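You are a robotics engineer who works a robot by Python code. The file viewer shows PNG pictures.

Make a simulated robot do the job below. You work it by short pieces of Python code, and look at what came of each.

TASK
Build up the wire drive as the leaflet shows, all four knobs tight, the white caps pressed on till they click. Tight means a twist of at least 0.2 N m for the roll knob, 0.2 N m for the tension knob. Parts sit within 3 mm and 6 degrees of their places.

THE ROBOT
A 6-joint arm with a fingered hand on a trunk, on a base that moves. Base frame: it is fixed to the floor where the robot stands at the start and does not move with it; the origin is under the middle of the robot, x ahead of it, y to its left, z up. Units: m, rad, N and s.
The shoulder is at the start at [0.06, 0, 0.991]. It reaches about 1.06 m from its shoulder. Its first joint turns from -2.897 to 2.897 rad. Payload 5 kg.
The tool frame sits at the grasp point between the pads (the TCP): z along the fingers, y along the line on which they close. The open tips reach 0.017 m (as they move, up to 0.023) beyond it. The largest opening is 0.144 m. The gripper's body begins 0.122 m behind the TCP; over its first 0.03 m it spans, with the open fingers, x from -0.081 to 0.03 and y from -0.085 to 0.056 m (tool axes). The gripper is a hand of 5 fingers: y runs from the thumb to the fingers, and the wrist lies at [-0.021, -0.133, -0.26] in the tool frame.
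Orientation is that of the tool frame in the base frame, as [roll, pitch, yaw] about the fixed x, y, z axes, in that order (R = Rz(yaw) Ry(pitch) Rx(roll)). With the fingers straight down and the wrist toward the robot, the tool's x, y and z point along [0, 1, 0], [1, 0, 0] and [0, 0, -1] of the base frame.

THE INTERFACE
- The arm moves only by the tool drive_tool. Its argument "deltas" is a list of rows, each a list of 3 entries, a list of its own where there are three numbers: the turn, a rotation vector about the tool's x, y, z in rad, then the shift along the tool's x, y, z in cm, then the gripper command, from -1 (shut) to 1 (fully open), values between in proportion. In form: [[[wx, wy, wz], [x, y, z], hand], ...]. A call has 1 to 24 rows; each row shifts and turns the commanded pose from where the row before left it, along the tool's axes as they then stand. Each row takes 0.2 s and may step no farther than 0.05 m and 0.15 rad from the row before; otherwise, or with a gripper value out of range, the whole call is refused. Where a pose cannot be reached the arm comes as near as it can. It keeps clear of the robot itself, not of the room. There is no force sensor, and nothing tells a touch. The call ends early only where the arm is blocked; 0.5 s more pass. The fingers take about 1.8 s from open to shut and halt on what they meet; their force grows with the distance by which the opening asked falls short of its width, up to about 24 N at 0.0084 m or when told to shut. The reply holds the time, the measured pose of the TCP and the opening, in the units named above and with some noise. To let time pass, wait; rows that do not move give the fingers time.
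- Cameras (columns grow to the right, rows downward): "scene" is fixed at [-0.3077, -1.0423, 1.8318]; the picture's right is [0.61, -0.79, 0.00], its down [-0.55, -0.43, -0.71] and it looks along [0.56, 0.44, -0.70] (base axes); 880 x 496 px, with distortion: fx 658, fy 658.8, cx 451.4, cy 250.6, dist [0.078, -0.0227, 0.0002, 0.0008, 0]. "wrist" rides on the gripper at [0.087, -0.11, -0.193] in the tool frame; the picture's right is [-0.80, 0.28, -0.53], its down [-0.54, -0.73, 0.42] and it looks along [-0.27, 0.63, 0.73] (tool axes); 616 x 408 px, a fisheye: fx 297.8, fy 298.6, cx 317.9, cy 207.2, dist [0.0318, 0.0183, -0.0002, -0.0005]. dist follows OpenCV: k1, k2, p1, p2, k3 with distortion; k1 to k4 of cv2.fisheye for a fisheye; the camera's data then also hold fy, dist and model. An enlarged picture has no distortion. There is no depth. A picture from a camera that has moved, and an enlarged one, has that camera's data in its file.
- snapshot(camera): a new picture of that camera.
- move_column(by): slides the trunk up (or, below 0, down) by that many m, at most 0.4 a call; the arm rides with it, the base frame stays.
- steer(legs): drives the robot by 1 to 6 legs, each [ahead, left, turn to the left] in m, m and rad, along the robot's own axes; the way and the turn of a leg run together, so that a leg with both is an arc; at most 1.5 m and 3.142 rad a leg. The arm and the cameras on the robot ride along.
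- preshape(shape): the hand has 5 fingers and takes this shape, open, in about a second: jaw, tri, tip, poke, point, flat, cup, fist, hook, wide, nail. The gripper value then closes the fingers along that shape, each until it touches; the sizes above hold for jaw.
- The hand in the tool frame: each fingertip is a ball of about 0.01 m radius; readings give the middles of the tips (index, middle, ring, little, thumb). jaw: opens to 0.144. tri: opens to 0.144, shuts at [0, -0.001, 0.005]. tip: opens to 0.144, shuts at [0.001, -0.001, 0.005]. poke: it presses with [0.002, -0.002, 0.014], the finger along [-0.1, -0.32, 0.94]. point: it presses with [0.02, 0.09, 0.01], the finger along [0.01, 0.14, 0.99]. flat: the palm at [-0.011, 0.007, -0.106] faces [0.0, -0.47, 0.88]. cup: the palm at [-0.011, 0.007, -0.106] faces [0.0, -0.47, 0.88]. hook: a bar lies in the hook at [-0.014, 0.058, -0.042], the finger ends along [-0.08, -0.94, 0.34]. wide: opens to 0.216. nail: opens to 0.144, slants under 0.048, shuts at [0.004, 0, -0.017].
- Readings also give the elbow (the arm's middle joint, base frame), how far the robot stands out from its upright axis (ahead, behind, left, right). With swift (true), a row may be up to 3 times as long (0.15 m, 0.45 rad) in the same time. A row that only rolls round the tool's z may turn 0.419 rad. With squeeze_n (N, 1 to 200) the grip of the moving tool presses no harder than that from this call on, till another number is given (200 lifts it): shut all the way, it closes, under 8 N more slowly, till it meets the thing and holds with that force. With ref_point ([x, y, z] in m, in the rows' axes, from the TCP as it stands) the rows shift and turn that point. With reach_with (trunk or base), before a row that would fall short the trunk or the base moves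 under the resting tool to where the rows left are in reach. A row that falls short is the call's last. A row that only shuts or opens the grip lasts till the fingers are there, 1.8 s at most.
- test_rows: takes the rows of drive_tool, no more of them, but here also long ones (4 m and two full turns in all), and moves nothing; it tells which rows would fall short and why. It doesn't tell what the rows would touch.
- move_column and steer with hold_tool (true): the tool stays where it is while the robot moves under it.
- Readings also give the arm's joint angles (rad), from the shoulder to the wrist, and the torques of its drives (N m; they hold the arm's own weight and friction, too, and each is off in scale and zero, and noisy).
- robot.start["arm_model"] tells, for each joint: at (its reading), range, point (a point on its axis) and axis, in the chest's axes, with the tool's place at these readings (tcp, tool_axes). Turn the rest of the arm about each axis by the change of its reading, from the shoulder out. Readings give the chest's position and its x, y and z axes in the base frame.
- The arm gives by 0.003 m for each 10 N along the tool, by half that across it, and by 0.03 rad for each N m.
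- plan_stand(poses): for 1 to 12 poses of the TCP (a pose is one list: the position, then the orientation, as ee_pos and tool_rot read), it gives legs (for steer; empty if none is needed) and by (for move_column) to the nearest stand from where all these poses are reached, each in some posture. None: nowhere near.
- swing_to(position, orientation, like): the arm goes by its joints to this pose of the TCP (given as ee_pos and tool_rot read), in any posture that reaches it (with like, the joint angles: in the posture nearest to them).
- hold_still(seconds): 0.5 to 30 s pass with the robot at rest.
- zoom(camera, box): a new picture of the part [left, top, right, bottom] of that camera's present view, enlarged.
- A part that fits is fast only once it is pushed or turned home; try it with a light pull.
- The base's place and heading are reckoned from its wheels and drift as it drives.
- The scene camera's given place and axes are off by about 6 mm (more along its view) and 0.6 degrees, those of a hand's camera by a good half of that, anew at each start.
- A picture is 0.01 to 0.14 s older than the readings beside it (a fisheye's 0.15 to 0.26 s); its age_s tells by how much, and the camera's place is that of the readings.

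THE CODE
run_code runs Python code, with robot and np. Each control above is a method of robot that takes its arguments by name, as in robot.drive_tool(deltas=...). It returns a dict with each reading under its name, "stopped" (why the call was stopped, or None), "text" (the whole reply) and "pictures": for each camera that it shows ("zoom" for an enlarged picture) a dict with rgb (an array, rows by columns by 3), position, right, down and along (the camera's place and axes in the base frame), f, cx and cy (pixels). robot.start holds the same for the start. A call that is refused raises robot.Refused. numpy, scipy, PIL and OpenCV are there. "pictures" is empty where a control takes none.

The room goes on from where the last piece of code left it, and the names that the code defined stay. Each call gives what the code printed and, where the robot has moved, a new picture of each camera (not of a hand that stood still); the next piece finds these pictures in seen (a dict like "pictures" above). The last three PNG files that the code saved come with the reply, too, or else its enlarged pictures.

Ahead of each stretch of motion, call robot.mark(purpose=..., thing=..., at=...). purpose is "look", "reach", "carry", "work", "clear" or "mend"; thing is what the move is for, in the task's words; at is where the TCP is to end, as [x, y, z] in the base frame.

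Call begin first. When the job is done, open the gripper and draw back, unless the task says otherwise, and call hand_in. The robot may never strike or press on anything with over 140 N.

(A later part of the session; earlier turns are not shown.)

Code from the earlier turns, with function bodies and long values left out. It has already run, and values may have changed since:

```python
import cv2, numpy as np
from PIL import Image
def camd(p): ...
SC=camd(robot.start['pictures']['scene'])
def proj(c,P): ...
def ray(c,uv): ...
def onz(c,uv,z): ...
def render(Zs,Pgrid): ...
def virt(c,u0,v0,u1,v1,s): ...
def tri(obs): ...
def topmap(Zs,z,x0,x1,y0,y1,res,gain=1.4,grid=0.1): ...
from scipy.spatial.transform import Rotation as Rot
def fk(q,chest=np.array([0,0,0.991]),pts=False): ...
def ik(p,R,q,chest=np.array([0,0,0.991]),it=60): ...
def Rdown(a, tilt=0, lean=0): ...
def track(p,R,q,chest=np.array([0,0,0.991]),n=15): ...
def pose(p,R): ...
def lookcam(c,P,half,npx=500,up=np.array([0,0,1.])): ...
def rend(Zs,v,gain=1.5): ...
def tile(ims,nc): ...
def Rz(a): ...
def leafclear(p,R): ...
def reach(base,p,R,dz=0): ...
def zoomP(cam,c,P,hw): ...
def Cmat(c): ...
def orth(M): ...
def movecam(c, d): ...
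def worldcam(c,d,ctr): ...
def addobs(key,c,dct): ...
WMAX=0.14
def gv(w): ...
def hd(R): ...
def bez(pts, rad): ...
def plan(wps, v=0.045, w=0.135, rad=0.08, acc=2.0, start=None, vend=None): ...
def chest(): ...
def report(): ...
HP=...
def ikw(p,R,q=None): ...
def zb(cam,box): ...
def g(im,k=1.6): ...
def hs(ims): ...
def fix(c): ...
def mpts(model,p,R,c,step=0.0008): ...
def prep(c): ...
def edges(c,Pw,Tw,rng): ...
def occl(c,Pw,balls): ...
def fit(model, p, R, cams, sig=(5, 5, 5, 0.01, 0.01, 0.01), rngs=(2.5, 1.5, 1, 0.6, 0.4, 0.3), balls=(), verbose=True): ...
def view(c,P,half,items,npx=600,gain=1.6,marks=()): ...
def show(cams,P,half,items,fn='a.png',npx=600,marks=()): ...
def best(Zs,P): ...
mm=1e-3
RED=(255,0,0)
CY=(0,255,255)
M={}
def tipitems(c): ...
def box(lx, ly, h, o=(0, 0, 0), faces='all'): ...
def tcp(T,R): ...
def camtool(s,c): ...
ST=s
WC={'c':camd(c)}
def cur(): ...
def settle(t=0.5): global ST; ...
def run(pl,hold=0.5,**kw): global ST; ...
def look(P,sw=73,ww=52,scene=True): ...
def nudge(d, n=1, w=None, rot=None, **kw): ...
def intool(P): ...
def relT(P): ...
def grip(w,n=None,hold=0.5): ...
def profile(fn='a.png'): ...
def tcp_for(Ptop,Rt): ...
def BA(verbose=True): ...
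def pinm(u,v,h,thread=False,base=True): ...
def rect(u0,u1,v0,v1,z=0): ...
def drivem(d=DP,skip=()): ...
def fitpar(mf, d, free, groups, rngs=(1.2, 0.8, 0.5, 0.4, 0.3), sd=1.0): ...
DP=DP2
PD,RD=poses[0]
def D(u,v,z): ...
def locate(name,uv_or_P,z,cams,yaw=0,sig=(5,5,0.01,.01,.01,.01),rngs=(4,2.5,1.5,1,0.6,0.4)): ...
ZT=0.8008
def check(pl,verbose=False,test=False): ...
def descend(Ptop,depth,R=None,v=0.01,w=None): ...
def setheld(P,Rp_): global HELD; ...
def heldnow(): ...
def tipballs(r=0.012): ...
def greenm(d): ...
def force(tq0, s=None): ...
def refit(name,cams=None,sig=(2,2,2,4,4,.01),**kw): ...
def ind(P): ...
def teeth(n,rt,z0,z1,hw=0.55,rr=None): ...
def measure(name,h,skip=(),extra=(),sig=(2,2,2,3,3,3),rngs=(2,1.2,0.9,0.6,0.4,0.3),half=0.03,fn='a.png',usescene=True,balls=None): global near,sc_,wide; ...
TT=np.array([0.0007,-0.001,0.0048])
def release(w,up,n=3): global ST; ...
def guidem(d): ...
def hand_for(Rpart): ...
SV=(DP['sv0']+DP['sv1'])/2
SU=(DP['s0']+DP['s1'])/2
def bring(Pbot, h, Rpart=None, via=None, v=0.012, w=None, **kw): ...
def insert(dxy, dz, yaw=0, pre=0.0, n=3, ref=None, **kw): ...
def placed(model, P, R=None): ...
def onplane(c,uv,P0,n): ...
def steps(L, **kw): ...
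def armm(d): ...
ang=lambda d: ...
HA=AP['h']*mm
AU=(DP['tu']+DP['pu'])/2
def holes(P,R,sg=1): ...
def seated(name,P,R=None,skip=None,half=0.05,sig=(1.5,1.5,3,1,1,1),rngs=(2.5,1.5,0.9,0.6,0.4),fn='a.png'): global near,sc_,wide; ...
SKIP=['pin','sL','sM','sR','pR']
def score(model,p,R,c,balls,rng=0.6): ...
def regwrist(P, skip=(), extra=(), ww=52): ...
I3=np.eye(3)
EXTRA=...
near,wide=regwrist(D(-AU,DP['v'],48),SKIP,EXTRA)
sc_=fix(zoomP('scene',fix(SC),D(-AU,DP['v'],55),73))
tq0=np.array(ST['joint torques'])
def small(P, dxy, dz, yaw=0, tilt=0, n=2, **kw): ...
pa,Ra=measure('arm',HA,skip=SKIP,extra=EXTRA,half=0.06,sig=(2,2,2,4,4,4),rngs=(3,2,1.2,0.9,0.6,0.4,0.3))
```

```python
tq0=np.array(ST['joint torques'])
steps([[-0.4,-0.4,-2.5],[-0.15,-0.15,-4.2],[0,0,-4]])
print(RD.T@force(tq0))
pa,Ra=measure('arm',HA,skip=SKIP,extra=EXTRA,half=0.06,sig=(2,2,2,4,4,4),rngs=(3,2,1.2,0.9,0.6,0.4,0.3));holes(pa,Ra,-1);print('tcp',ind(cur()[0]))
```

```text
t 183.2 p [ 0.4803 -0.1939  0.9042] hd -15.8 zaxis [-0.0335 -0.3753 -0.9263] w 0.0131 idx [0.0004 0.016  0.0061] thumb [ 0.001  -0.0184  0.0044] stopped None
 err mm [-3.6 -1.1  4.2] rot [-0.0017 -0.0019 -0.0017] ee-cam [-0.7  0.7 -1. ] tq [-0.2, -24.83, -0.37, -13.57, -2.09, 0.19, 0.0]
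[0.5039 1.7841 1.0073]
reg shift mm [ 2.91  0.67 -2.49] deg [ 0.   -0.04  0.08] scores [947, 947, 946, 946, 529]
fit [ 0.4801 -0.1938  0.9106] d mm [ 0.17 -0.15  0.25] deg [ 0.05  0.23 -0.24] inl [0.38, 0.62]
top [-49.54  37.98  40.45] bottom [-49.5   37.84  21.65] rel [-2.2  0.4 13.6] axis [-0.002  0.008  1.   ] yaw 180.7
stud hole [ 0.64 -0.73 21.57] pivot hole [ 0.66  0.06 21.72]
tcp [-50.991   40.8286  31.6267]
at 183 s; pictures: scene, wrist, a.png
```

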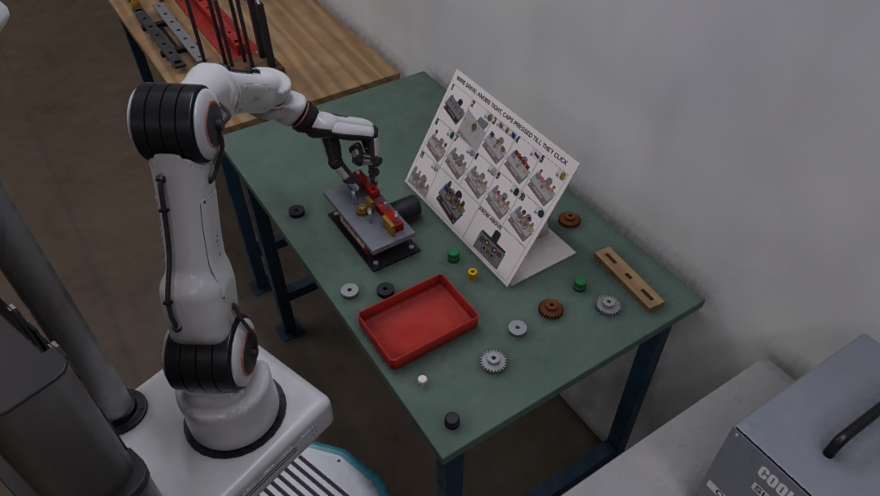

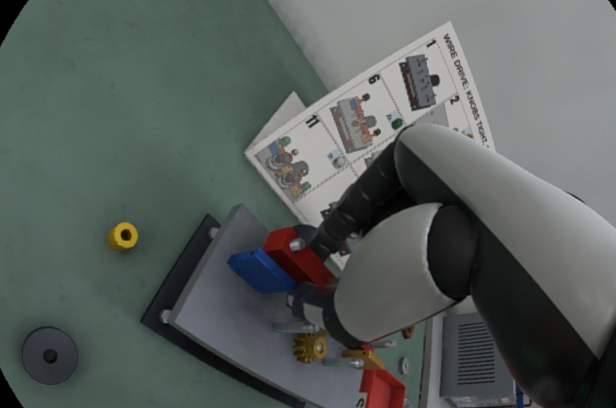

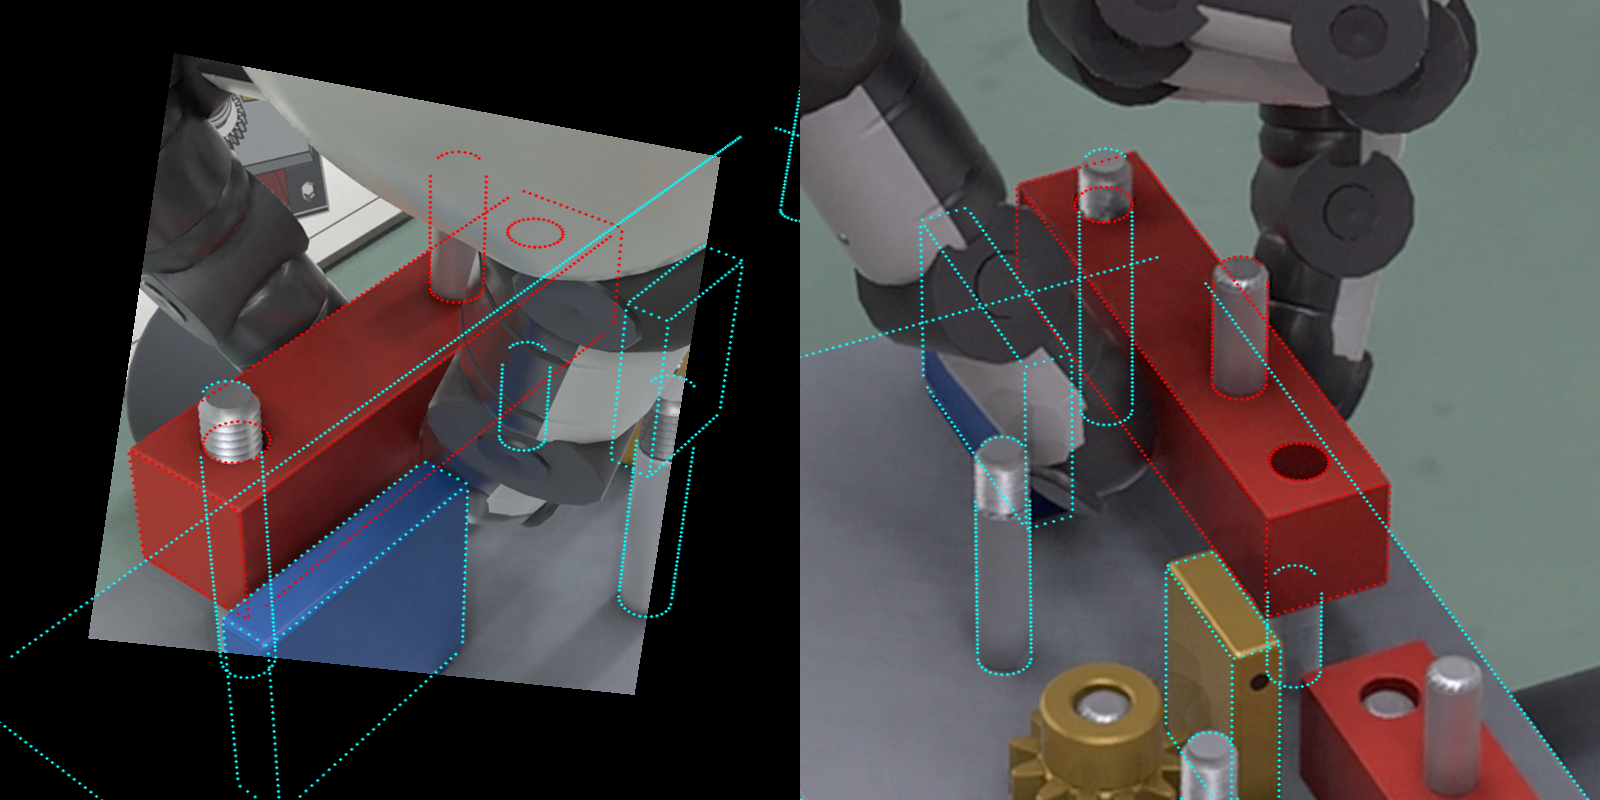

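```python
p,R=cur();T=p+R@TT
small(T,[-0.3,0.2],-2.5,tilt=6,n=3)
print(RD.T@force(tq0))
pa,Ra=measure('arm',HA,skip=SKIP,extra=EXTRA,half=0.06,sig=(2,2,2,4,4,4),rngs=(4,3,2,1.2,0.9,0.6,0.4,0.3));holes(pa,Ra,-1);print('tcp',ind(cur()[0]))
```

```text
t 184.7 p [ 0.4807 -0.1933  0.9011] hd -16.1 zaxis [-0.005  -0.2867 -0.958 ] w 0.013 idx [0.0004 0.016  0.0061] thumb [ 0.001  -0.0184  0.0044] stopped None
 err mm [-2.7  0.2  1.7] rot [-0.0055  0.0042  0.0019] ee-cam [-1.1 -0.5  1.6] tq [-0.92, -23.68, -0.52, -14.88, -2.03, -0.39, 0.11]
[ 3.6064 -0.2752  2.9858]
reg shift mm [ 2.78  0.43 -1.21] deg [ 0.06 -0.19  0.03] scores [923, 923, 923, 922, 922]
fit [ 0.4803 -0.1937  0.9085] d mm [ 0.31  0.47 -0.01] deg [-3.51  1.15  0.23] inl [0.39, 0.61]
top [-49.65  38.2   38.35] bottom [-50.28  38.06  19.56] rel [-2.3 -0.4 13.5] axis [0.033 0.008 0.999] yaw 181.0
stud hole [-0.12 -0.72 20.71] pivot hole [-0.14  0.49 18.42]
tcp [-51.4385  40.9021  29.7379]
at 185 s; pictures: scene, wrist, a.png
```

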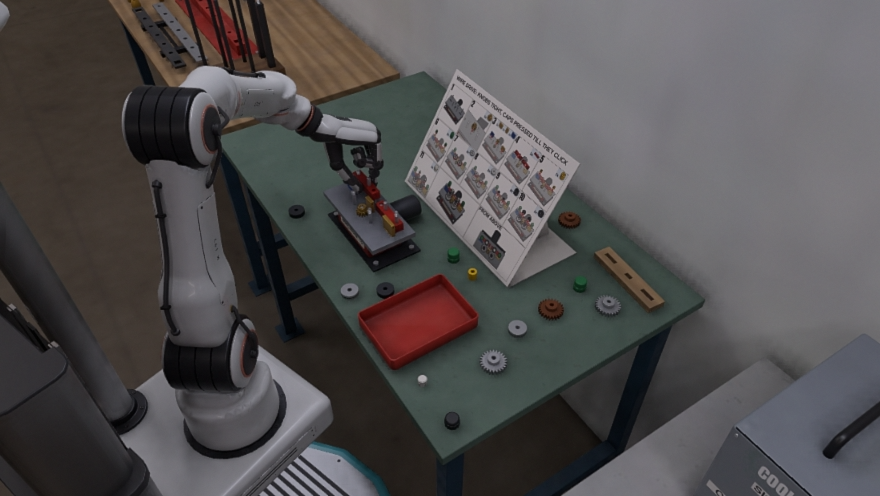

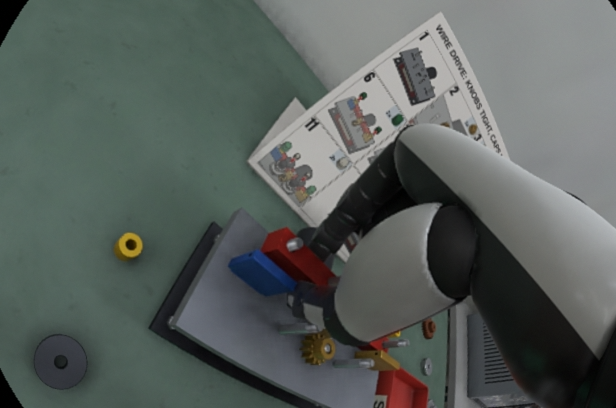

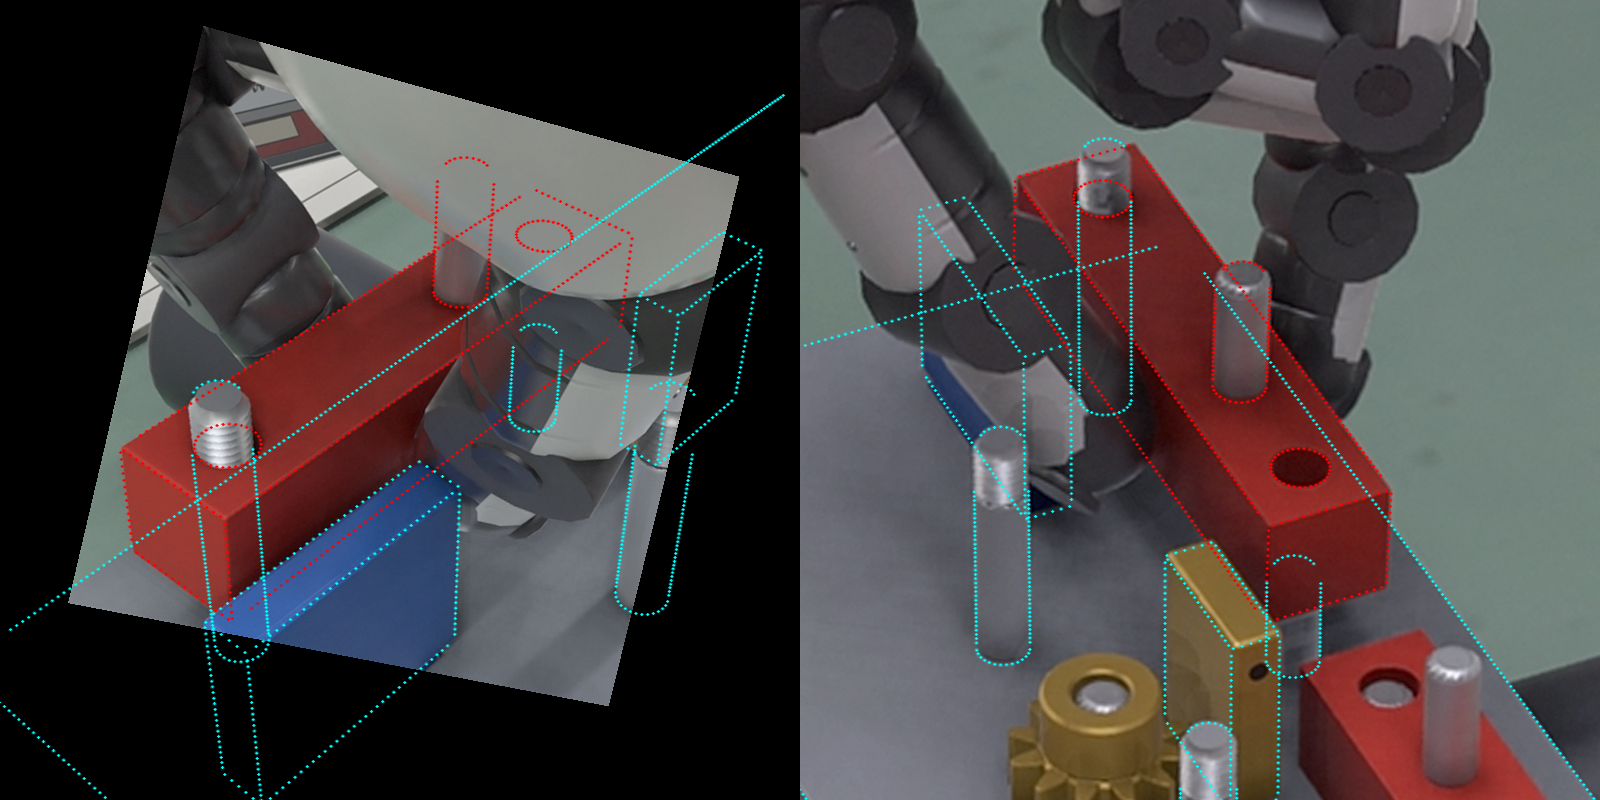

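```python
tq0=np.array(ST['joint torques'])
steps([[0.2,-0.15,-1.4],[0.1,0,-1.6]])
print(RD.T@force(tq0))
pa,Ra=measure('arm',HA,skip=SKIP,extra=EXTRA,half=0.06,sig=(2,2,2,4,4,4),rngs=(3,2,1.2,0.9,0.6,0.4,0.3));holes(pa,Ra,-1);print('tcp',ind(cur()[0]))
```

```text
t 185.9 p [ 0.4794 -0.1938  0.8958] hd -16.2 zaxis [-0.0044 -0.2843 -0.9587] w 0.0132 idx [0.0004 0.016  0.0061] thumb [ 0.001  -0.0184  0.0044] stopped None
 err mm [-3.8 -0.7 -1.1] rot [ 0.0016  0.0025 -0.0012] ee-cam [ 0.1  0.6 -0. ] tq [0.51, -25.18, -0.54, -15.48, -2.69, -0.31, 0.05]
[-1.7992 -1.6092 -2.4938]
reg shift mm [ 4.3   0.77 -1.97] deg [-0.03 -0.07  0.03] scores [803, 793, 791, 439, 347]
fit [ 0.4803 -0.1937  0.9023] d mm [-0.29  0.19 -0.21] deg [-0.47  0.16 -0.48] inl [0.38, 0.59]
top [-49.68  38.14  32.12] bottom [-50.15  37.98  13.33] rel [-2.6 -0.2 13.3] axis [0.025 0.009 1.   ] yaw 180.5
stud hole [-0.   -0.49 14.19] pivot hole [-0.01  0.1  12.46]
tcp [-51.374   41.1642  23.7144]
at 186 s; pictures: scene, wrist, a.png
```

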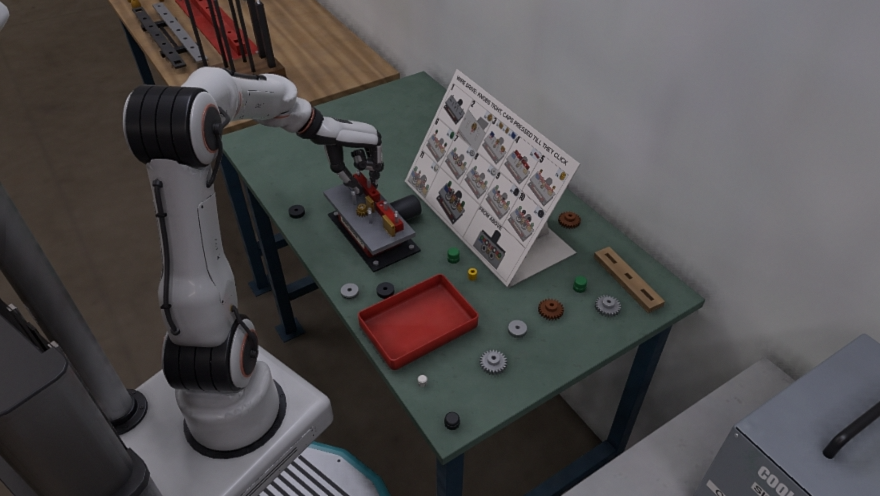

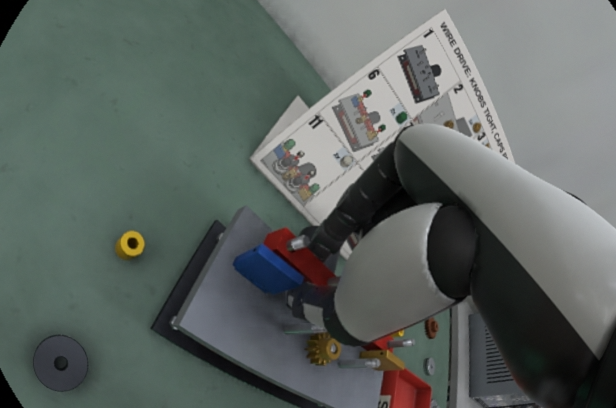

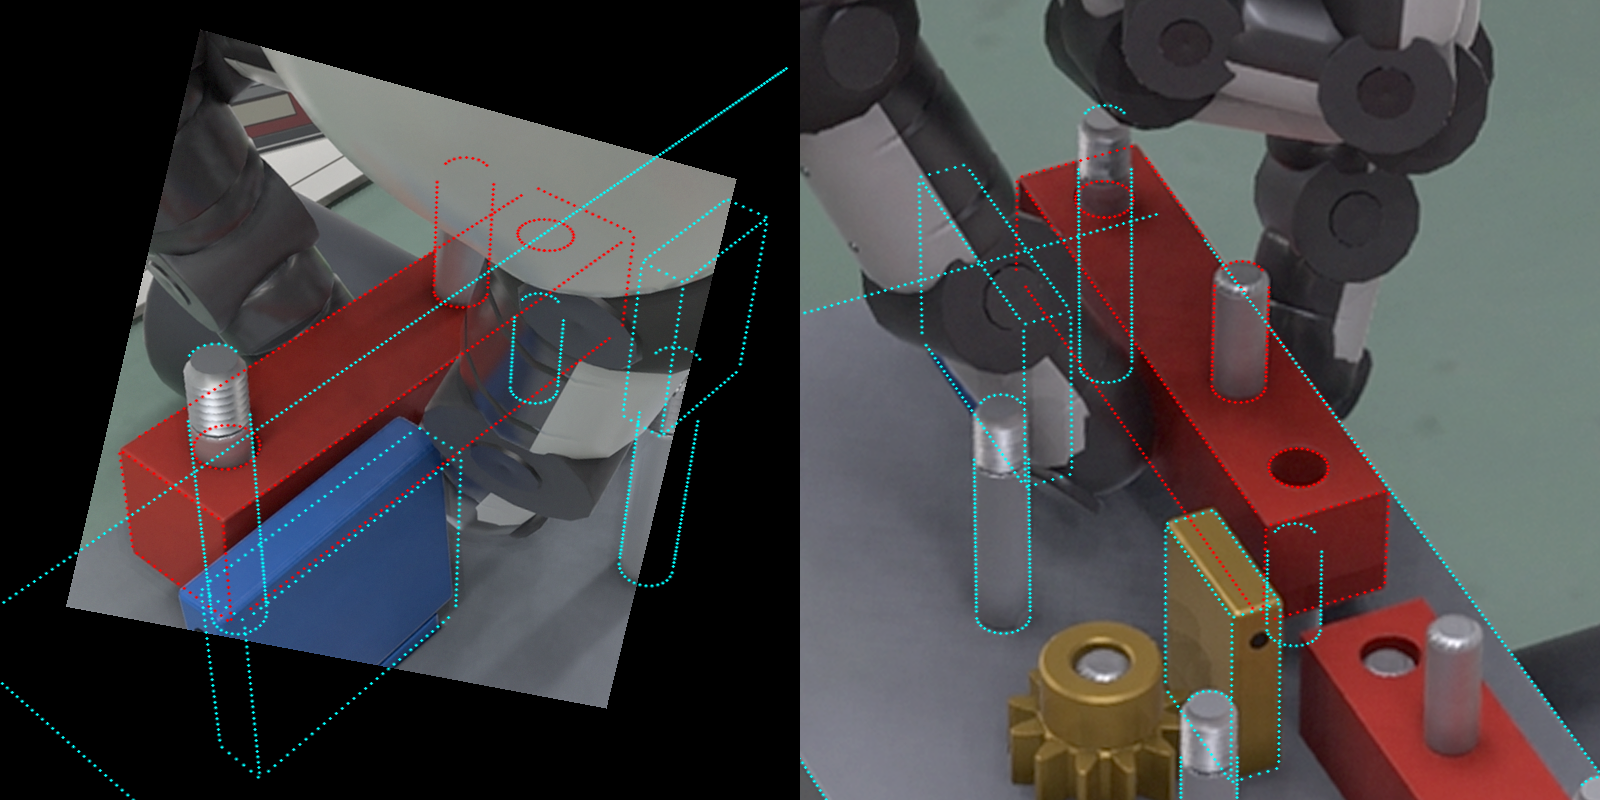

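```python
p,R=cur()
robot.mark(purpose='clear',thing='left red arm',at=list(p+[0,0,0.04]))
release(0.0255,0)
steps([[0.3,0,4],[0.3,0,9],[0,0,14],[0,0,10],[0,0,4]])
EX0=list(EXTRA)
EXTRA=EX0[12:]
pa,Ra=seated('arm',D(-AU,DP['v'],19.3),RD@Rz(180),half=0.06)
gP,gR=fit(M['g3b'],D(-SU,SV,31.6),RD,[near,sc_],sig=(2,1,2,3,4,2),rngs=(3,2,1.2,0.8,0.5),balls=tipballs());print(ind(gP),(RD.T@gR[:,2]))
show([near,sc_],D(-65,28,20),0.06,[(M['arm'],pa,Ra,RED),(M['g3b'],gP,gR,CY)],npx=800)
```

```text
t 189.3 p [ 0.478  -0.1942  0.9382] hd -16.1 zaxis [-0.003  -0.2859 -0.9583] w 0.0274 idx [0.0006 0.0246 0.0056] thumb [-0.0003 -0.025   0.0041] stopped None
 err mm [-5.5 -0.5  3.3] rot [-0.0011  0.0002  0.0007] ee-cam [-0.4  0.3  0. ] tq [-0.02, -22.68, -0.51, -15.42, -2.34, -0.49, 0.06]
reg shift mm [ 3.85  0.76 -1.64] deg [0.06 0.03 0.02] scores [906, 905, 905, 591, 574]
fit [ 0.4807 -0.1931  0.89  ] d mm [0.3  0.11 0.52] deg [ 0.13  0.54 -0.12] inl [0.44, 0.57]
top at [-50.35  38.42  19.82] axis [-0.001  0.01   1.   ]
fit [ 0.4726 -0.1564  0.9022] d mm [0.31 0.24 0.39] deg [-0.33  0.09 -0.16] inl [0.69, 0.43]
[-82.6654  19.1991  31.9871] [-0.0059 -0.0003  1.    ]
at 189 s; pictures: scene, wrist, a.png
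```

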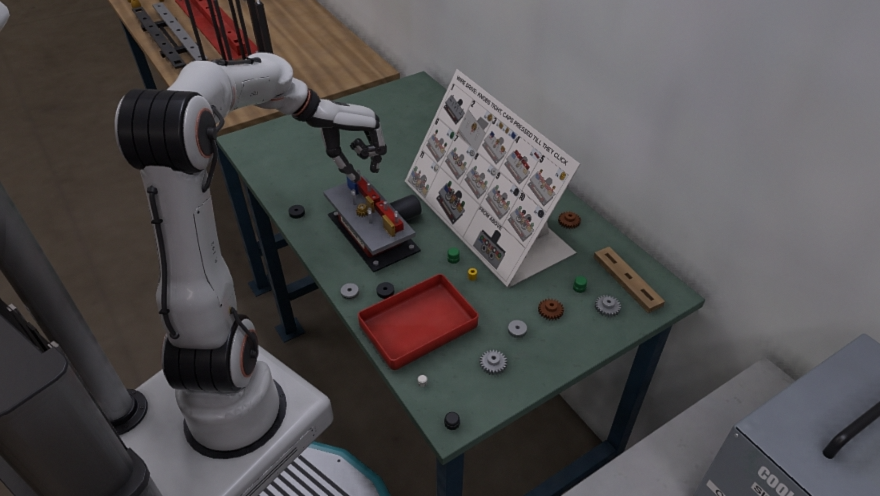

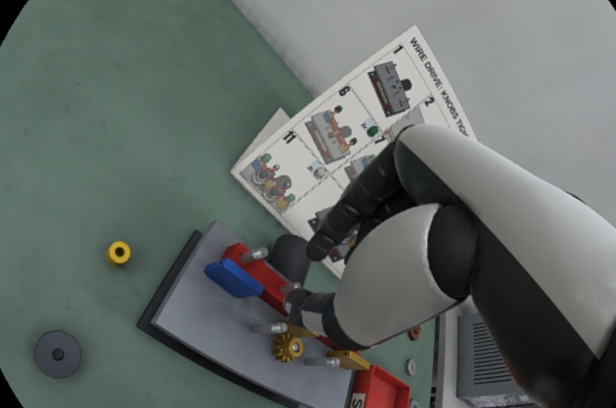

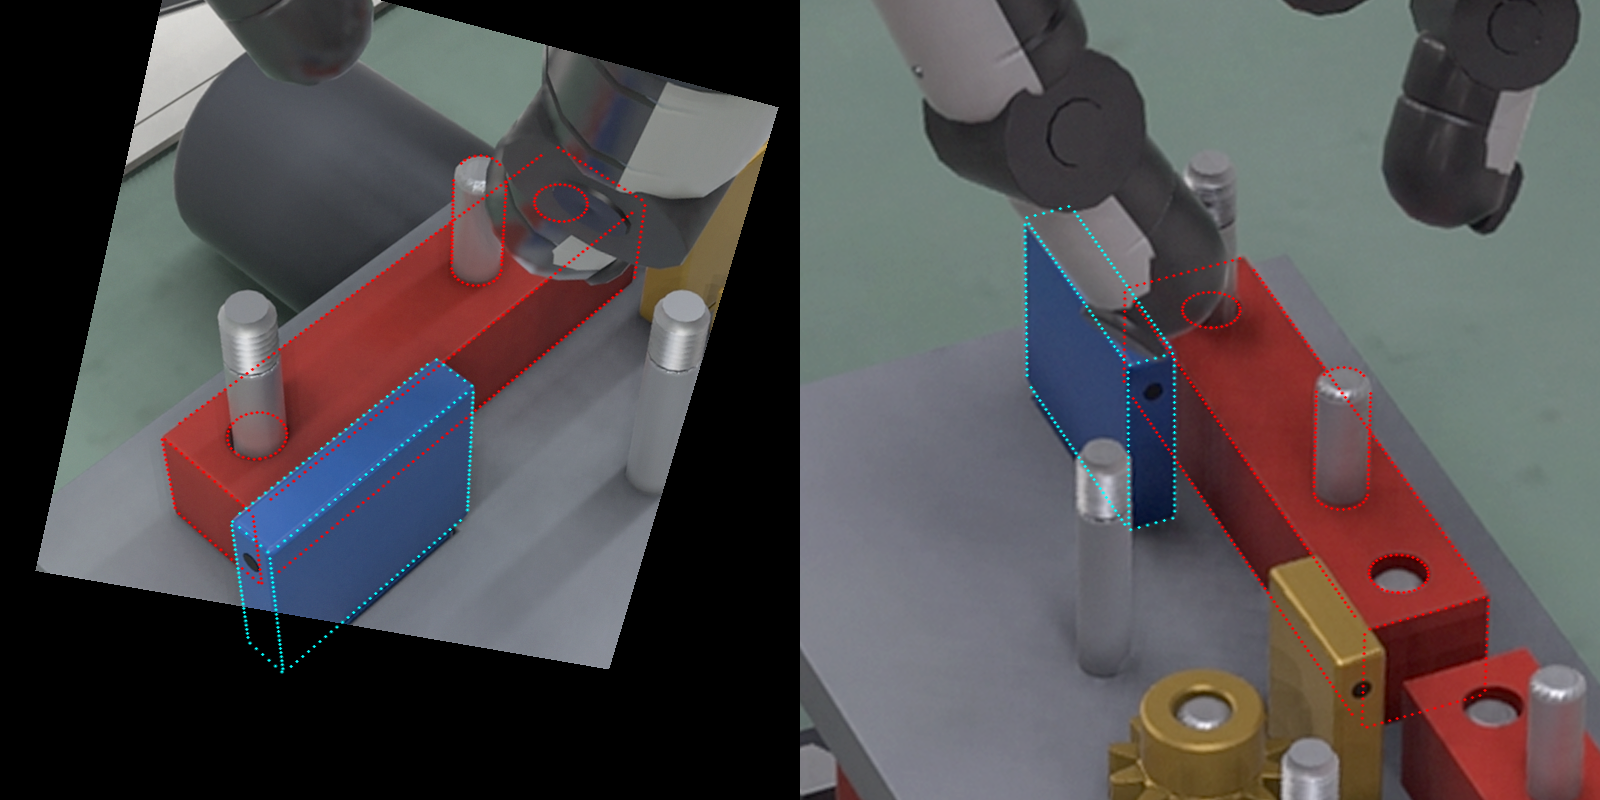

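```python
EXTRA=EX0
print(ST['fingertips']);print(HP)
p,R=cur()
z1=fix(zoomP('scene',fix(SC),p+R@np.array([0,0,-0.06]),73))
im=view(z1,p+R@np.array([-0.01,0,-0.06]),0.10,[],1200)
v=lookcam(z1,p+R@np.array([-0.01,0,-0.06]),0.10,1200)
for f in ST['fingertips']:
    u=proj(v,p+R@np.array(f))[0];cv2.circle(im,(int(u[0]),int(u[1])),60,(0,255,255),1)
for k,(c,col) in enumerate(zip(np.eye(3),[(255,0,0),(0,255,0),(0,0,255)])):
    a=proj(v,p)[0];b=proj(v,p+R@c*0.03)[0];cv2.line(im,tuple(a.astype(int)),tuple(b.astype(int)),col,2)
Image.fromarray(im).save('a.png')
print('view dir in tool',R.T@v['along'],'right',R.T@v['right'],'down',R.T@v['down'])
HV=[(v,p.copy(),R.copy(),z1,np.array(ST['fingertips']))]
```

```text
[[0.0006, 0.0246, 0.0056], [-0.0115, -0.0051, -0.0669], [-0.0357, -0.0097, -0.0787], [-0.0516, -0.0111, -0.0883], [-0.0003, -0.025, 0.0041]]
{'cam': ([0.087, -0.11, -0.193], 0.02), 'wrist': ([-0.021, -0.133, -0.26], 0.07), 'w2': ([-0.021, -0.091, -0.204], 0.048), 'palm': ([-0.022, -0.045, -0.155], 0.045), 'p1': ([0.005, -0.01, -0.135], 0.028), 'p4': ([-0.052, -0.02, -0.135], 0.028), 'kn1': ([0.012, 0.038, -0.1], 0.02), 'kn4': ([-0.06, 0.03, -0.1], 0.02), 'thumb': ([0, -0.06, -0.11], 0.03), 'idx': ([0.01, 0.045, -0.05], 0.015), 'tip': ([0, 0.005, 0.008], 0.022), 'stalk': ([0.045, -0.1, -0.2], 0.02)}
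view dir in tool [0.8667 0.3161 0.3859] right [-0.41    0.892   0.1902] down [-0.2841 -0.3231  0.9027]
at 189 s; pictures: a.png
```

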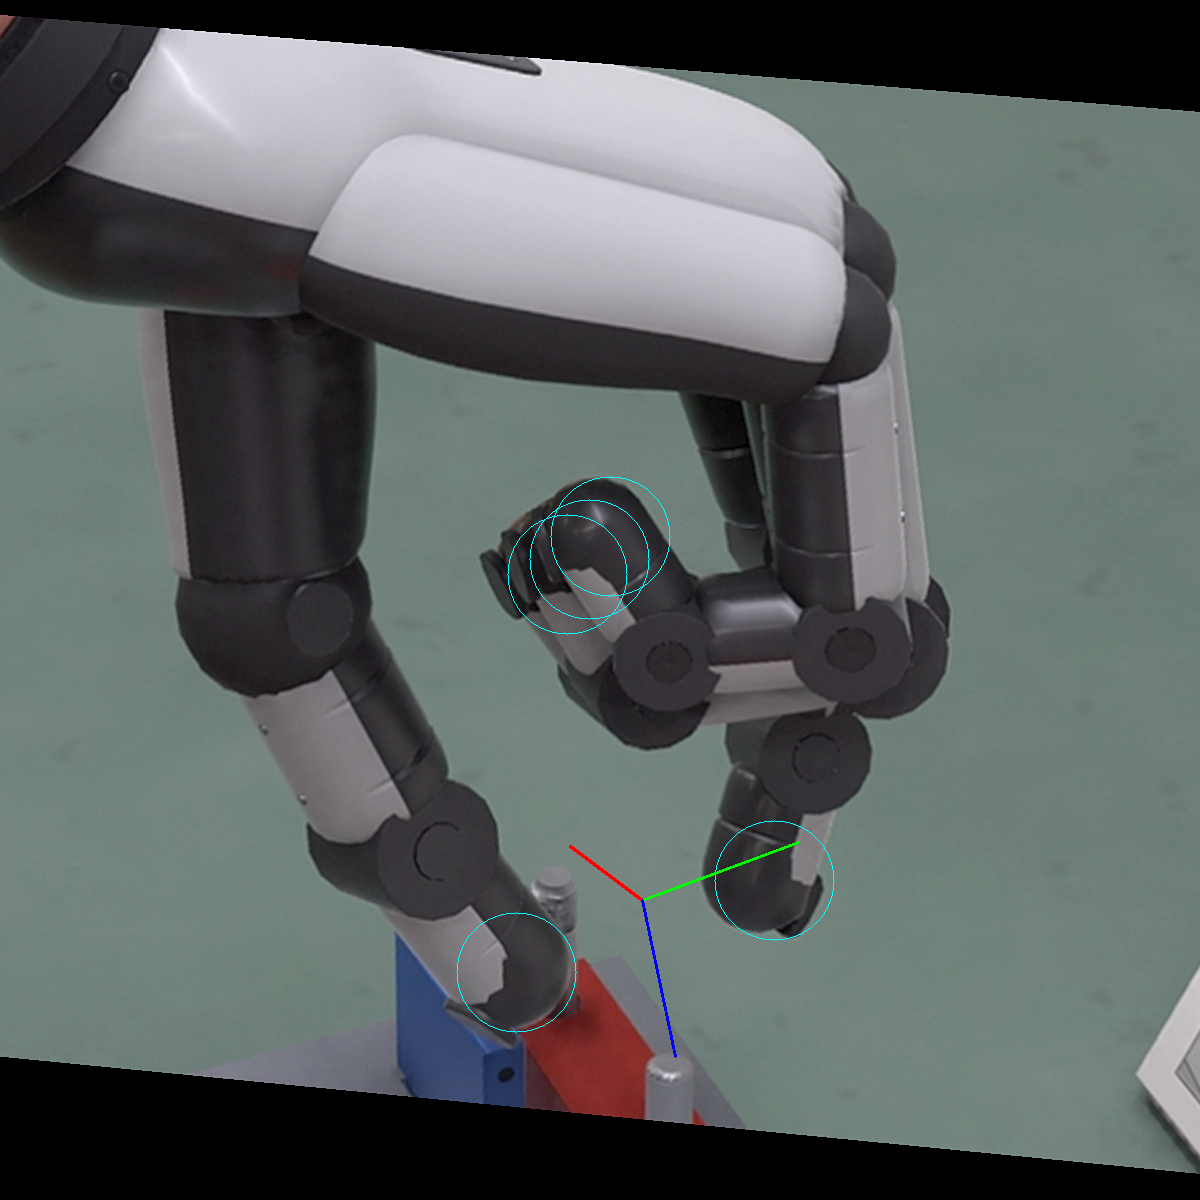

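```python
def onplane(v,uv,p,R,x):
    d=v['along']+v['right']*(uv[0]-v['cx'])/v['f']+v['down']*(uv[1]-v['cy'])/v['f']
    o=R.T@(v['position']-p);d=R.T@d;t=(x-o[0])/d[0];return (o+t*d)*1000
for n,uv,x in [('th tip',(515,968),0),('th IP',(437,852),-0.011),('th MCP',(320,620),-0.012),('th MCPc',(272,605),0),('th base',(258,320),0),('th nail',(515,1043),-0.003),('th nail2',(447,1005),-0.003),
  ('lit tip',(595,530),-0.0516),('lit DIP',(665,660),-0.063),('lit PIP',(850,650),-0.066),('lit MCP',(835,320),-0.068),('ring DIP',(655,695),-0.045),('ring PIP',(892,660),-0.047),('mid DIP',(610,665),-0.021),('mid PIP',(897,620),-0.023),
  ('idx tip',(760,875),0.0006),('idx DIP',(815,757),-0.007),('idx nail',(797,935),0.0),('idx prox',(740,500),0.008)]:
    print(n,onplane(v,uv,p,R,x).round(1))
```

```text
th tip [  0.  -25.    3.4]
th IP [-11.  -37.8 -27.2]
th MCP [-12.  -49.2 -74.5]
th MCPc [  0.  -52.9 -74.8]
th base [   0.   -44.4 -123.3]
th nail [ -3.  -28.9  15.2]
th nail2 [ -3.  -39.3   4. ]
lit tip [-51.6 -13.5 -90.3]
lit DIP [-63.  -10.5 -69.7]
lit PIP [-66.   20.  -61.4]
lit MCP [ -68.    27.7 -117.7]
ring DIP [-45.   -6.8 -56.2]
ring PIP [-47.   34.5 -48.3]
mid DIP [-21.   -4.6 -53.1]
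mid PIP [-23.   46.5 -43.6]
idx tip [ 0.6 22.2  3.6]
idx DIP [ -7.   33.4 -17.4]
idx nail [ 0.  26.4 16.5]
idx prox [  8.   35.1 -60.5]
at 189 s; pictures: none, as the robot has not moved
```

```python
def handballs(w):
    # balls (tool frame, m) of the hand in shape tip, with the tips' gap w
    y=w/2+0.0105;k=y-0.025
    ch={'thumb':[((0,-y-0.001,0.004),.0105),((0,-y-0.0125+0.2*k,-0.025),.0115),((0,-0.053-0.45*k,-0.075),.015),((0,-0.044,-0.123),.018)],
     'tnail':[((0,-y-0.004,0.012),.0035),((0,-y-0.012,0.003),.0035)],
     'idx':[((0.001,y-0.001,0.005),.0098),((0.002,y+0.008-0.1*k,-0.017),.0098),((0.006,0.043+0.6*k,-0.048),.0105),((0.012,0.045,-0.1),.012)],
     'inail':[((0.001,y+0.002,0.013),.003),((0.001,y+0.007,0.008),.003)],
     'mid':[((-.0115,-.007,-.068),.01),((-.012,.002,-.048),.01),((-.014,.038,-.045),.0105),((-.014,.042,-.098),.012)],
     'ring':[((-.036,-.011,-.079),.01),((-.036,-.004,-.056),.01),((-.038,.034,-.047),.0105),((-.037,.038,-.1),.012)],
     'lit':[((-.052,-.013,-.089),.01),((-.054,-.008,-.068),.01),((-.057,.022,-.059),.0105),((-.06,.03,-.113),.013)]}
    B=[];N=[]
    for n,c in ch.items():
        for (a,ra),(b,rb) in zip(c[:-1],c[1:]):
            for t in np.linspace(0,1,8): B.append(np.r_[np.array(a)*(1-t)+np.array(b)*t,ra*(1-t)+rb*t]);N.append(n)
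    for n in ('cam','wrist','w2','palm','p1','p4','stalk'): B.append(np.r_[HP[n][0],HP[n][1]]);N.append(n)
    return np.array(B),np.array(N)
def OB(u0,u1,v0,v1,z0,z1): return ('b',np.array([u0+u1,v0+v1,z0+z1])/2,np.array([u1-u0,v1-v0,z1-z0])/2)
def OC(u,v,r,z0,z1): return ('c',u,v,r,z0,z1)
ZTD=(ZT-PD[2])*1000
OBS={'plate':OB(-115.5,115.5,-40.2,65.1,-10,0),'foot':OB(-115,115,-36,92,ZTD,ZTD+8),'body':OB(-80,80,-20,50,ZTD,-10),'motor':OB(-27,27,60,155,-60,-5),'table':OB(-900,900,-400,600,ZTD-30,ZTD),
 'gL':OB(-102,-62.7,15.2,22.8,0,31.7),'gR':OB(62.7,102,15.2,22.8,0,31.7),'gM':OB(-11.6,11.6,15.2,22.8,0,31.7),'aL':OB(-94.2,-6.1,28.2,48.2,0,19.8),'aR':OB(6.1,94.2,28.2,48.2,0,19.8),
 'pinion':OC(0,0,14,0,10),'phub':OC(0,0,9,0,20)}
for s,n in ((-1,'L'),(1,'R')):
    OBS['t'+n]=OC(s*84.24,38.17,4,0,48.3);OBS['r'+n]=OC(s*36.58,0,4,0,40.2);OBS['ap'+n]=OC(s*36.6,38.17,4,0,41.2)
def sdf(o,X):
    if o[0]=='b': q=np.abs(X-o[1])-o[2]
    else: q=np.c_[np.hypot(X[:,0]-o[1],X[:,1]-o[2])-o[3],np.abs(X[:,2]-(o[4]+o[5])/2)-(o[5]-o[4])/2]
    return np.linalg.norm(np.maximum(q,0),axis=1)+np.minimum(q.max(1),0)
def clear(p,R,w,skip=(),more={},top=3,hb=None):
    B,N=(handballs if hb is None else hb)(w);X=((p+B[:,:3]@R.T)-PD)@RD*1000;res=[]
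    for k,o in {**OBS,**more}.items():
        if k in skip: continue
        d=sdf(o,X)-B[:,3]*1000;i=d.argmin();res.append((round(float(d[i]),1),str(N[i]),k))
    return sorted(res)[:top]
def pclear(pl,skip=(),more={},hb=None):
    ws=[(r[2]+1)/2*WMAX for r in pl['rows']];out=[]
    for i,w in enumerate(ws):
        for t in (0.5,1):
            p=pl['P'][i]*(1-t)+pl['P'][i+1]*t;R=pl['R'][i+1];out.append((clear(p,R,max(w,0.015),skip,more,1,hb)[0],i))
    print('least clearance',sorted(out)[:3])
M['sleeve']=[('c',9.5*mm,0,'all'),('c',4.4*mm,0,'all'),('s',9.5*mm,-1*mm,-18*mm),('c',9.5*mm,-19.5*mm,'front')]
c0=fix(WC['c']);S2=np.array([0.480,-0.076,ZT+0.0195])
zw=fix(zoomP('wrist',c0,S2,52))
S2,_=fit(M['sleeve'],S2,I3,[zw],sig=(6,6,.01,.01,.01,.01),rngs=(6,4,2.5,1.5,1,0.6,0.4));print(ind(S2))
show([zw],S2-[0,0,0.008],0.025,[(M['sleeve'],S2,I3,RED)],npx=700)
for h in (-45,-18,10,30,50):
  for t in (0,-10,-20,-30):
    R=Rdown(h,t,-4);p=tcp(S2-[0,0,0.006],R)
    print(h,t,clear(p,R,0.036,skip=['table'],top=2),clear(p,R,0.036,top=1),np.round(ikw(p,R)[0],2))
```

```text
fit [ 0.4771 -0.0772  0.8203] d mm [-2.94 -1.21  0.  ] deg [-0. -0.  0.] inl [0.97]
[-159.0836   -1.2115  -50.1727]
-45 0 [(-12.4, 'ring', 'plate'), (-0.7, 'ring', 'gL')] [(-12.4, 'ring', 'plate')] [-0.76  0.5   0.    1.7  -1.19  1.29  1.65]
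-45 -10 [(-4.9, 'ring', 'plate'), (7.0, 'ring', 'gL')] [(-4.9, 'ring', 'plate')] [-0.77  0.61  0.    1.52 -1.2   1.51  1.39]
-45 -20 [(5.4, 'ring', 'plate'), (14.5, 'lit', 'gL')] [(1.0, 'tnail', 'table')] [-0.77  0.74  0.    1.33 -1.26  1.74  1.12]
-45 -30 [(15.4, 'ring', 'plate'), (23.2, 'idx', 'foot')] [(1.8, 'tnail', 'table')] [-0.77  0.89  0.    1.11 -1.38  2.    0.84]
-18 0 [(-12.4, 'lit', 'gL'), (-5.4, 'ring', 'plate')] [(-12.4, 'lit', 'gL')] [-0.71  0.35  0.    1.93 -1.24  0.84  1.56]
-18 -10 [(1.3, 'lit', 'gL'), (5.1, 'ring', 'plate')] [(0.5, 'tnail', 'table')] [-0.75  0.44  0.    1.8  -1.23  1.06  1.34]
-18 -20 [(14.9, 'lit', 'gL'), (16.7, 'ring', 'plate')] [(1.0, 'tnail', 'table')] [-0.79  0.54  0.    1.66 -1.27  1.27  1.14]
-18 -30 [(28.2, 'ring', 'plate'), (29.5, 'lit', 'gL')] [(1.8, 'tnail', 'table')] [-0.82  0.66  0.    1.51 -1.35  1.49  0.94]
10 0 [(-6.4, 'lit', 'gL'), (-1.1, 'lit', 'plate')] [(-6.4, 'lit', 'gL')] [-0.58  0.26  0.    2.07 -1.17  0.34  1.3 ]
10 -10 [(6.9, 'lit', 'gL'), (10.2, 'ring', 'plate')] [(0.5, 'tnail', 'table')] [-0.66  0.3   0.    2.   -1.27  0.57  1.22]
10 -20 [(19.4, 'thumb', 'foot'), (21.1, 'lit', 'gL')] [(1.1, 'tnail', 'table')] [-0.74  0.37  0.    1.93 -1.36  0.78  1.12]
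10 -30 [(19.4, 'thumb', 'foot'), (29.5, 'thumb', 'plate')] [(1.9, 'tnail', 'table')] [-0.81  0.45  0.    1.86 -1.45  0.99  1.02]
30 0 [(-8.6, 'thumb', 'plate'), (-0.2, 'lit', 'gL')] [(-8.6, 'thumb', 'plate')] [-0.46  0.25  0.    2.07  0.36  0.12 -0.46]
30 -10 [(-2.1, 'thumb', 'plate'), (10.3, 'lit', 'gL')] [(-2.1, 'thumb', 'plate')] [-0.56  0.25  0.    2.07 -1.08  0.21  0.89]
30 -20 [(5.5, 'thumb', 'plate'), (11.1, 'tnail', 'foot')] [(1.1, 'tnail', 'table')] [-0.66  0.28  0.    2.07 -1.45  0.42  1.1 ]
30 -30 [(11.1, 'tnail', 'foot'), (12.7, 'thumb', 'plate')] [(1.9, 'tnail', 'table')] [-0.75  0.32  0.    2.05 -1.62  0.63  1.1 ]
50 0 [(-14.8, 'thumb', 'plate'), (4.8, 'tnail', 'foot')] [(-14.8, 'thumb', 'plate')] [-0.36  0.31  0.    2.    0.96  0.44 -1.55]
50 -10 [(-14.3, 'thumb', 'plate'), (4.8, 'tnail', 'foot')] [(-14.3, 'thumb', 'plate')] [-0.44  0.26  0.    2.07  0.97  0.21 -1.5 ]
50 -20 [(-11.5, 'thumb', 'plate'), (4.8, 'tnail', 'foot')] [(-11.5, 'thumb', 'plate')] [-0.53  0.24  0.    2.12 -1.58  0.03  1.09]
50 -30 [(-5.7, 'thumb', 'plate'), (4.9, 'tnail', 'foot')] [(-5.7, 'thumb', 'plate')] [-0.63  0.24  0.    2.17 -2.1   0.27  1.44]
at 189 s; pictures: a.png
```

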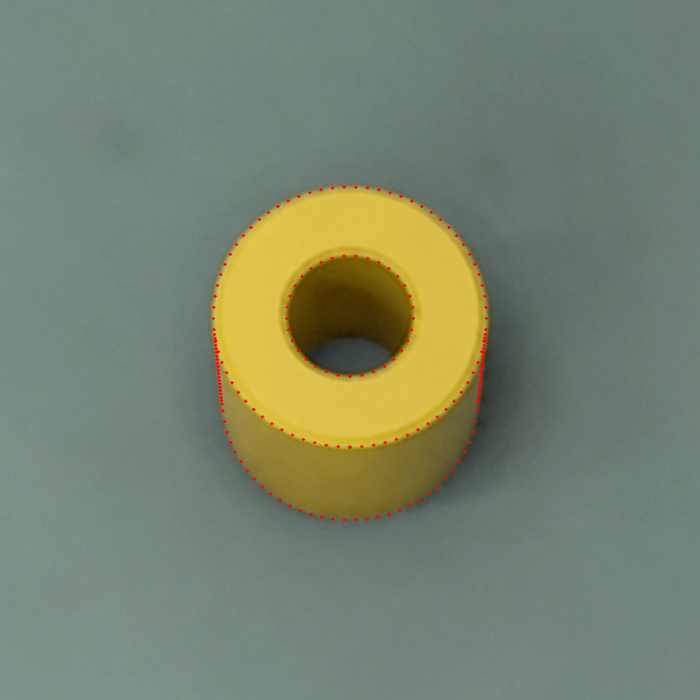

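```python
Rg=Rdown(-16,-18,-4)
bias=np.array([3,0.5,-1.5])*mm
p,R=cur();hov=tcp(S2+[0,0,0.026],Rg)
pl=plan([(np.r_[hov[:2],p[2]+0.004],Rg,0.034),(hov,Rg,None)],rad=0.05,v=0.035)
check(pl);pclear(pl)
robot.mark(purpose='reach',thing='left yellow sleeve',at=list(tcp(S2-[0,0,0.006],Rg)))
run(pl)
cams=look(S2,scene=False)
s2,_=fit(M['sleeve'],S2,I3,cams,sig=(6,6,1.5,.01,.01,.01),rngs=(6,4,2.5,1.5,1,0.6,0.4),balls=tipballs());print(relT(s2))
cams+=[fix(zoomP('scene',fix(SC),S2+[0,0,0.02],73))]
show(cams,s2,0.05,[(M['sleeve'],s2,I3,RED)],npx=700)
```

```text
rows 8 ikerr 0.0000 maxdq 0.07 sv 0.108 q4 1.64..1.86 q [-0.78  0.46  0.    1.69 -1.25  1.24  1.1 ] leaf ('tip', np.float64(0.156))
least clearance [((9.4, 'idx', 'tL'), 1), ((9.8, 'idx', 'tL'), 2), ((15.1, 'tnail', 'rL'), 0)]
t 191.8 p [ 0.4761 -0.0768  0.8545] hd -14.8 zaxis [-0.0177 -0.3102 -0.9505] w 0.0338 idx [0.0004 0.0267 0.006 ] thumb [ 0.0006 -0.0272  0.003 ] stopped None
 err mm [-1.8 -0.2  3.4] rot [ 0.0057 -0.0001  0.0004] ee-cam [-1.4  0.8 -1.3] tq [-0.12, -30.26, -0.46, -13.85, -2.25, -0.07, 0.03]
fit [ 0.4781 -0.079   0.8212] d mm [ 1.06 -1.83  0.87] deg [-0. -0.  0.] inl [0.97]
[  2.8487  -1.6164 -28.5221]
at 192 s; pictures: scene, wrist, a.png
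```

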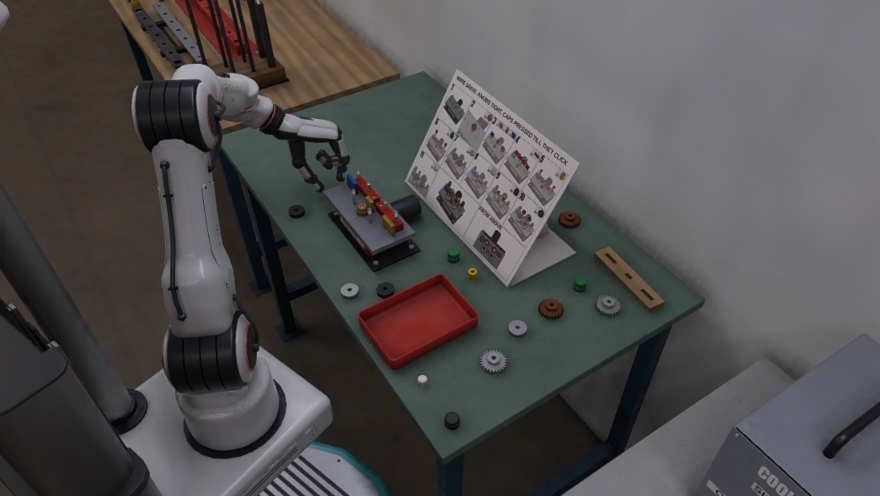

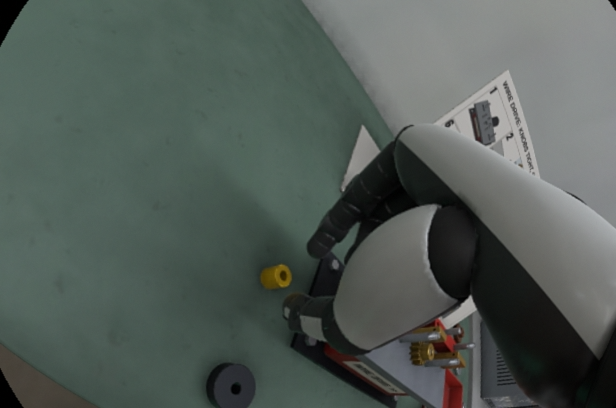

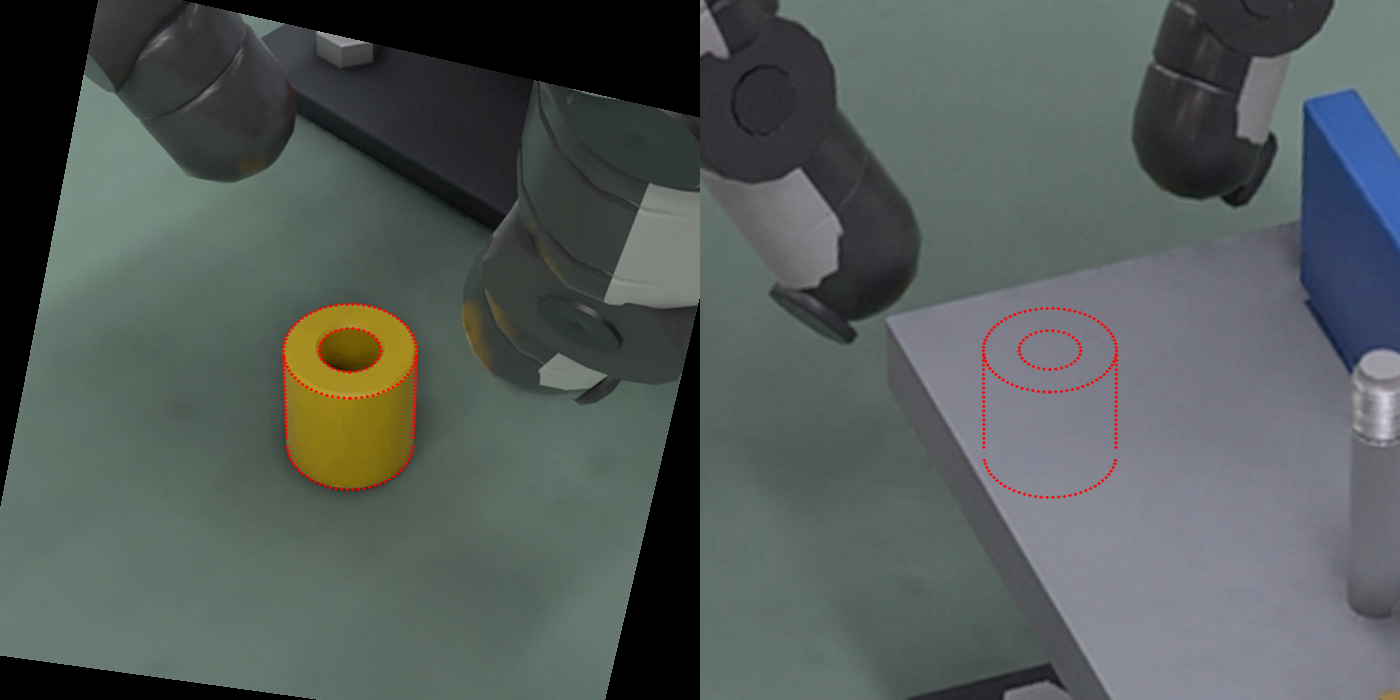

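```python
descend(s2,0.006)
cams=look(s2,scene=False)
s2,_=fit(M['sleeve'],s2,I3,cams,sig=(4,4,1.5,.01,.01,.01),rngs=(4,2.5,1.5,1,0.6,0.4),balls=tipballs());print(relT(s2),cur()[1].T@relT(s2))
show(cams,s2,0.04,[(M['sleeve'],s2,I3,RED)],npx=700)
```

```text
t 193.5 p [ 0.48   -0.0778  0.8194] hd -14.8 zaxis [-0.0191 -0.3101 -0.9505] w 0.0346 idx [0.0004 0.0267 0.006 ] thumb [ 0.0006 -0.0272  0.003 ] stopped None
 err mm [ 1.   0.6 -0.6] rot [ 0.0001  0.0011 -0.0011] ee-cam [-0.4 -0.8  0.9] tq [0.28, -29.35, -0.64, -12.64, -2.05, 0.2, 0.05]
fit [ 0.4774 -0.076   0.8208] d mm [-0.74  3.08 -0.41] deg [-0. -0. -0.] inl [0.83]
[-1.7347  2.4346  6.1762] [-0.1034 -1.9004 -6.5923]
at 194 s; pictures: scene, wrist, a.png
```

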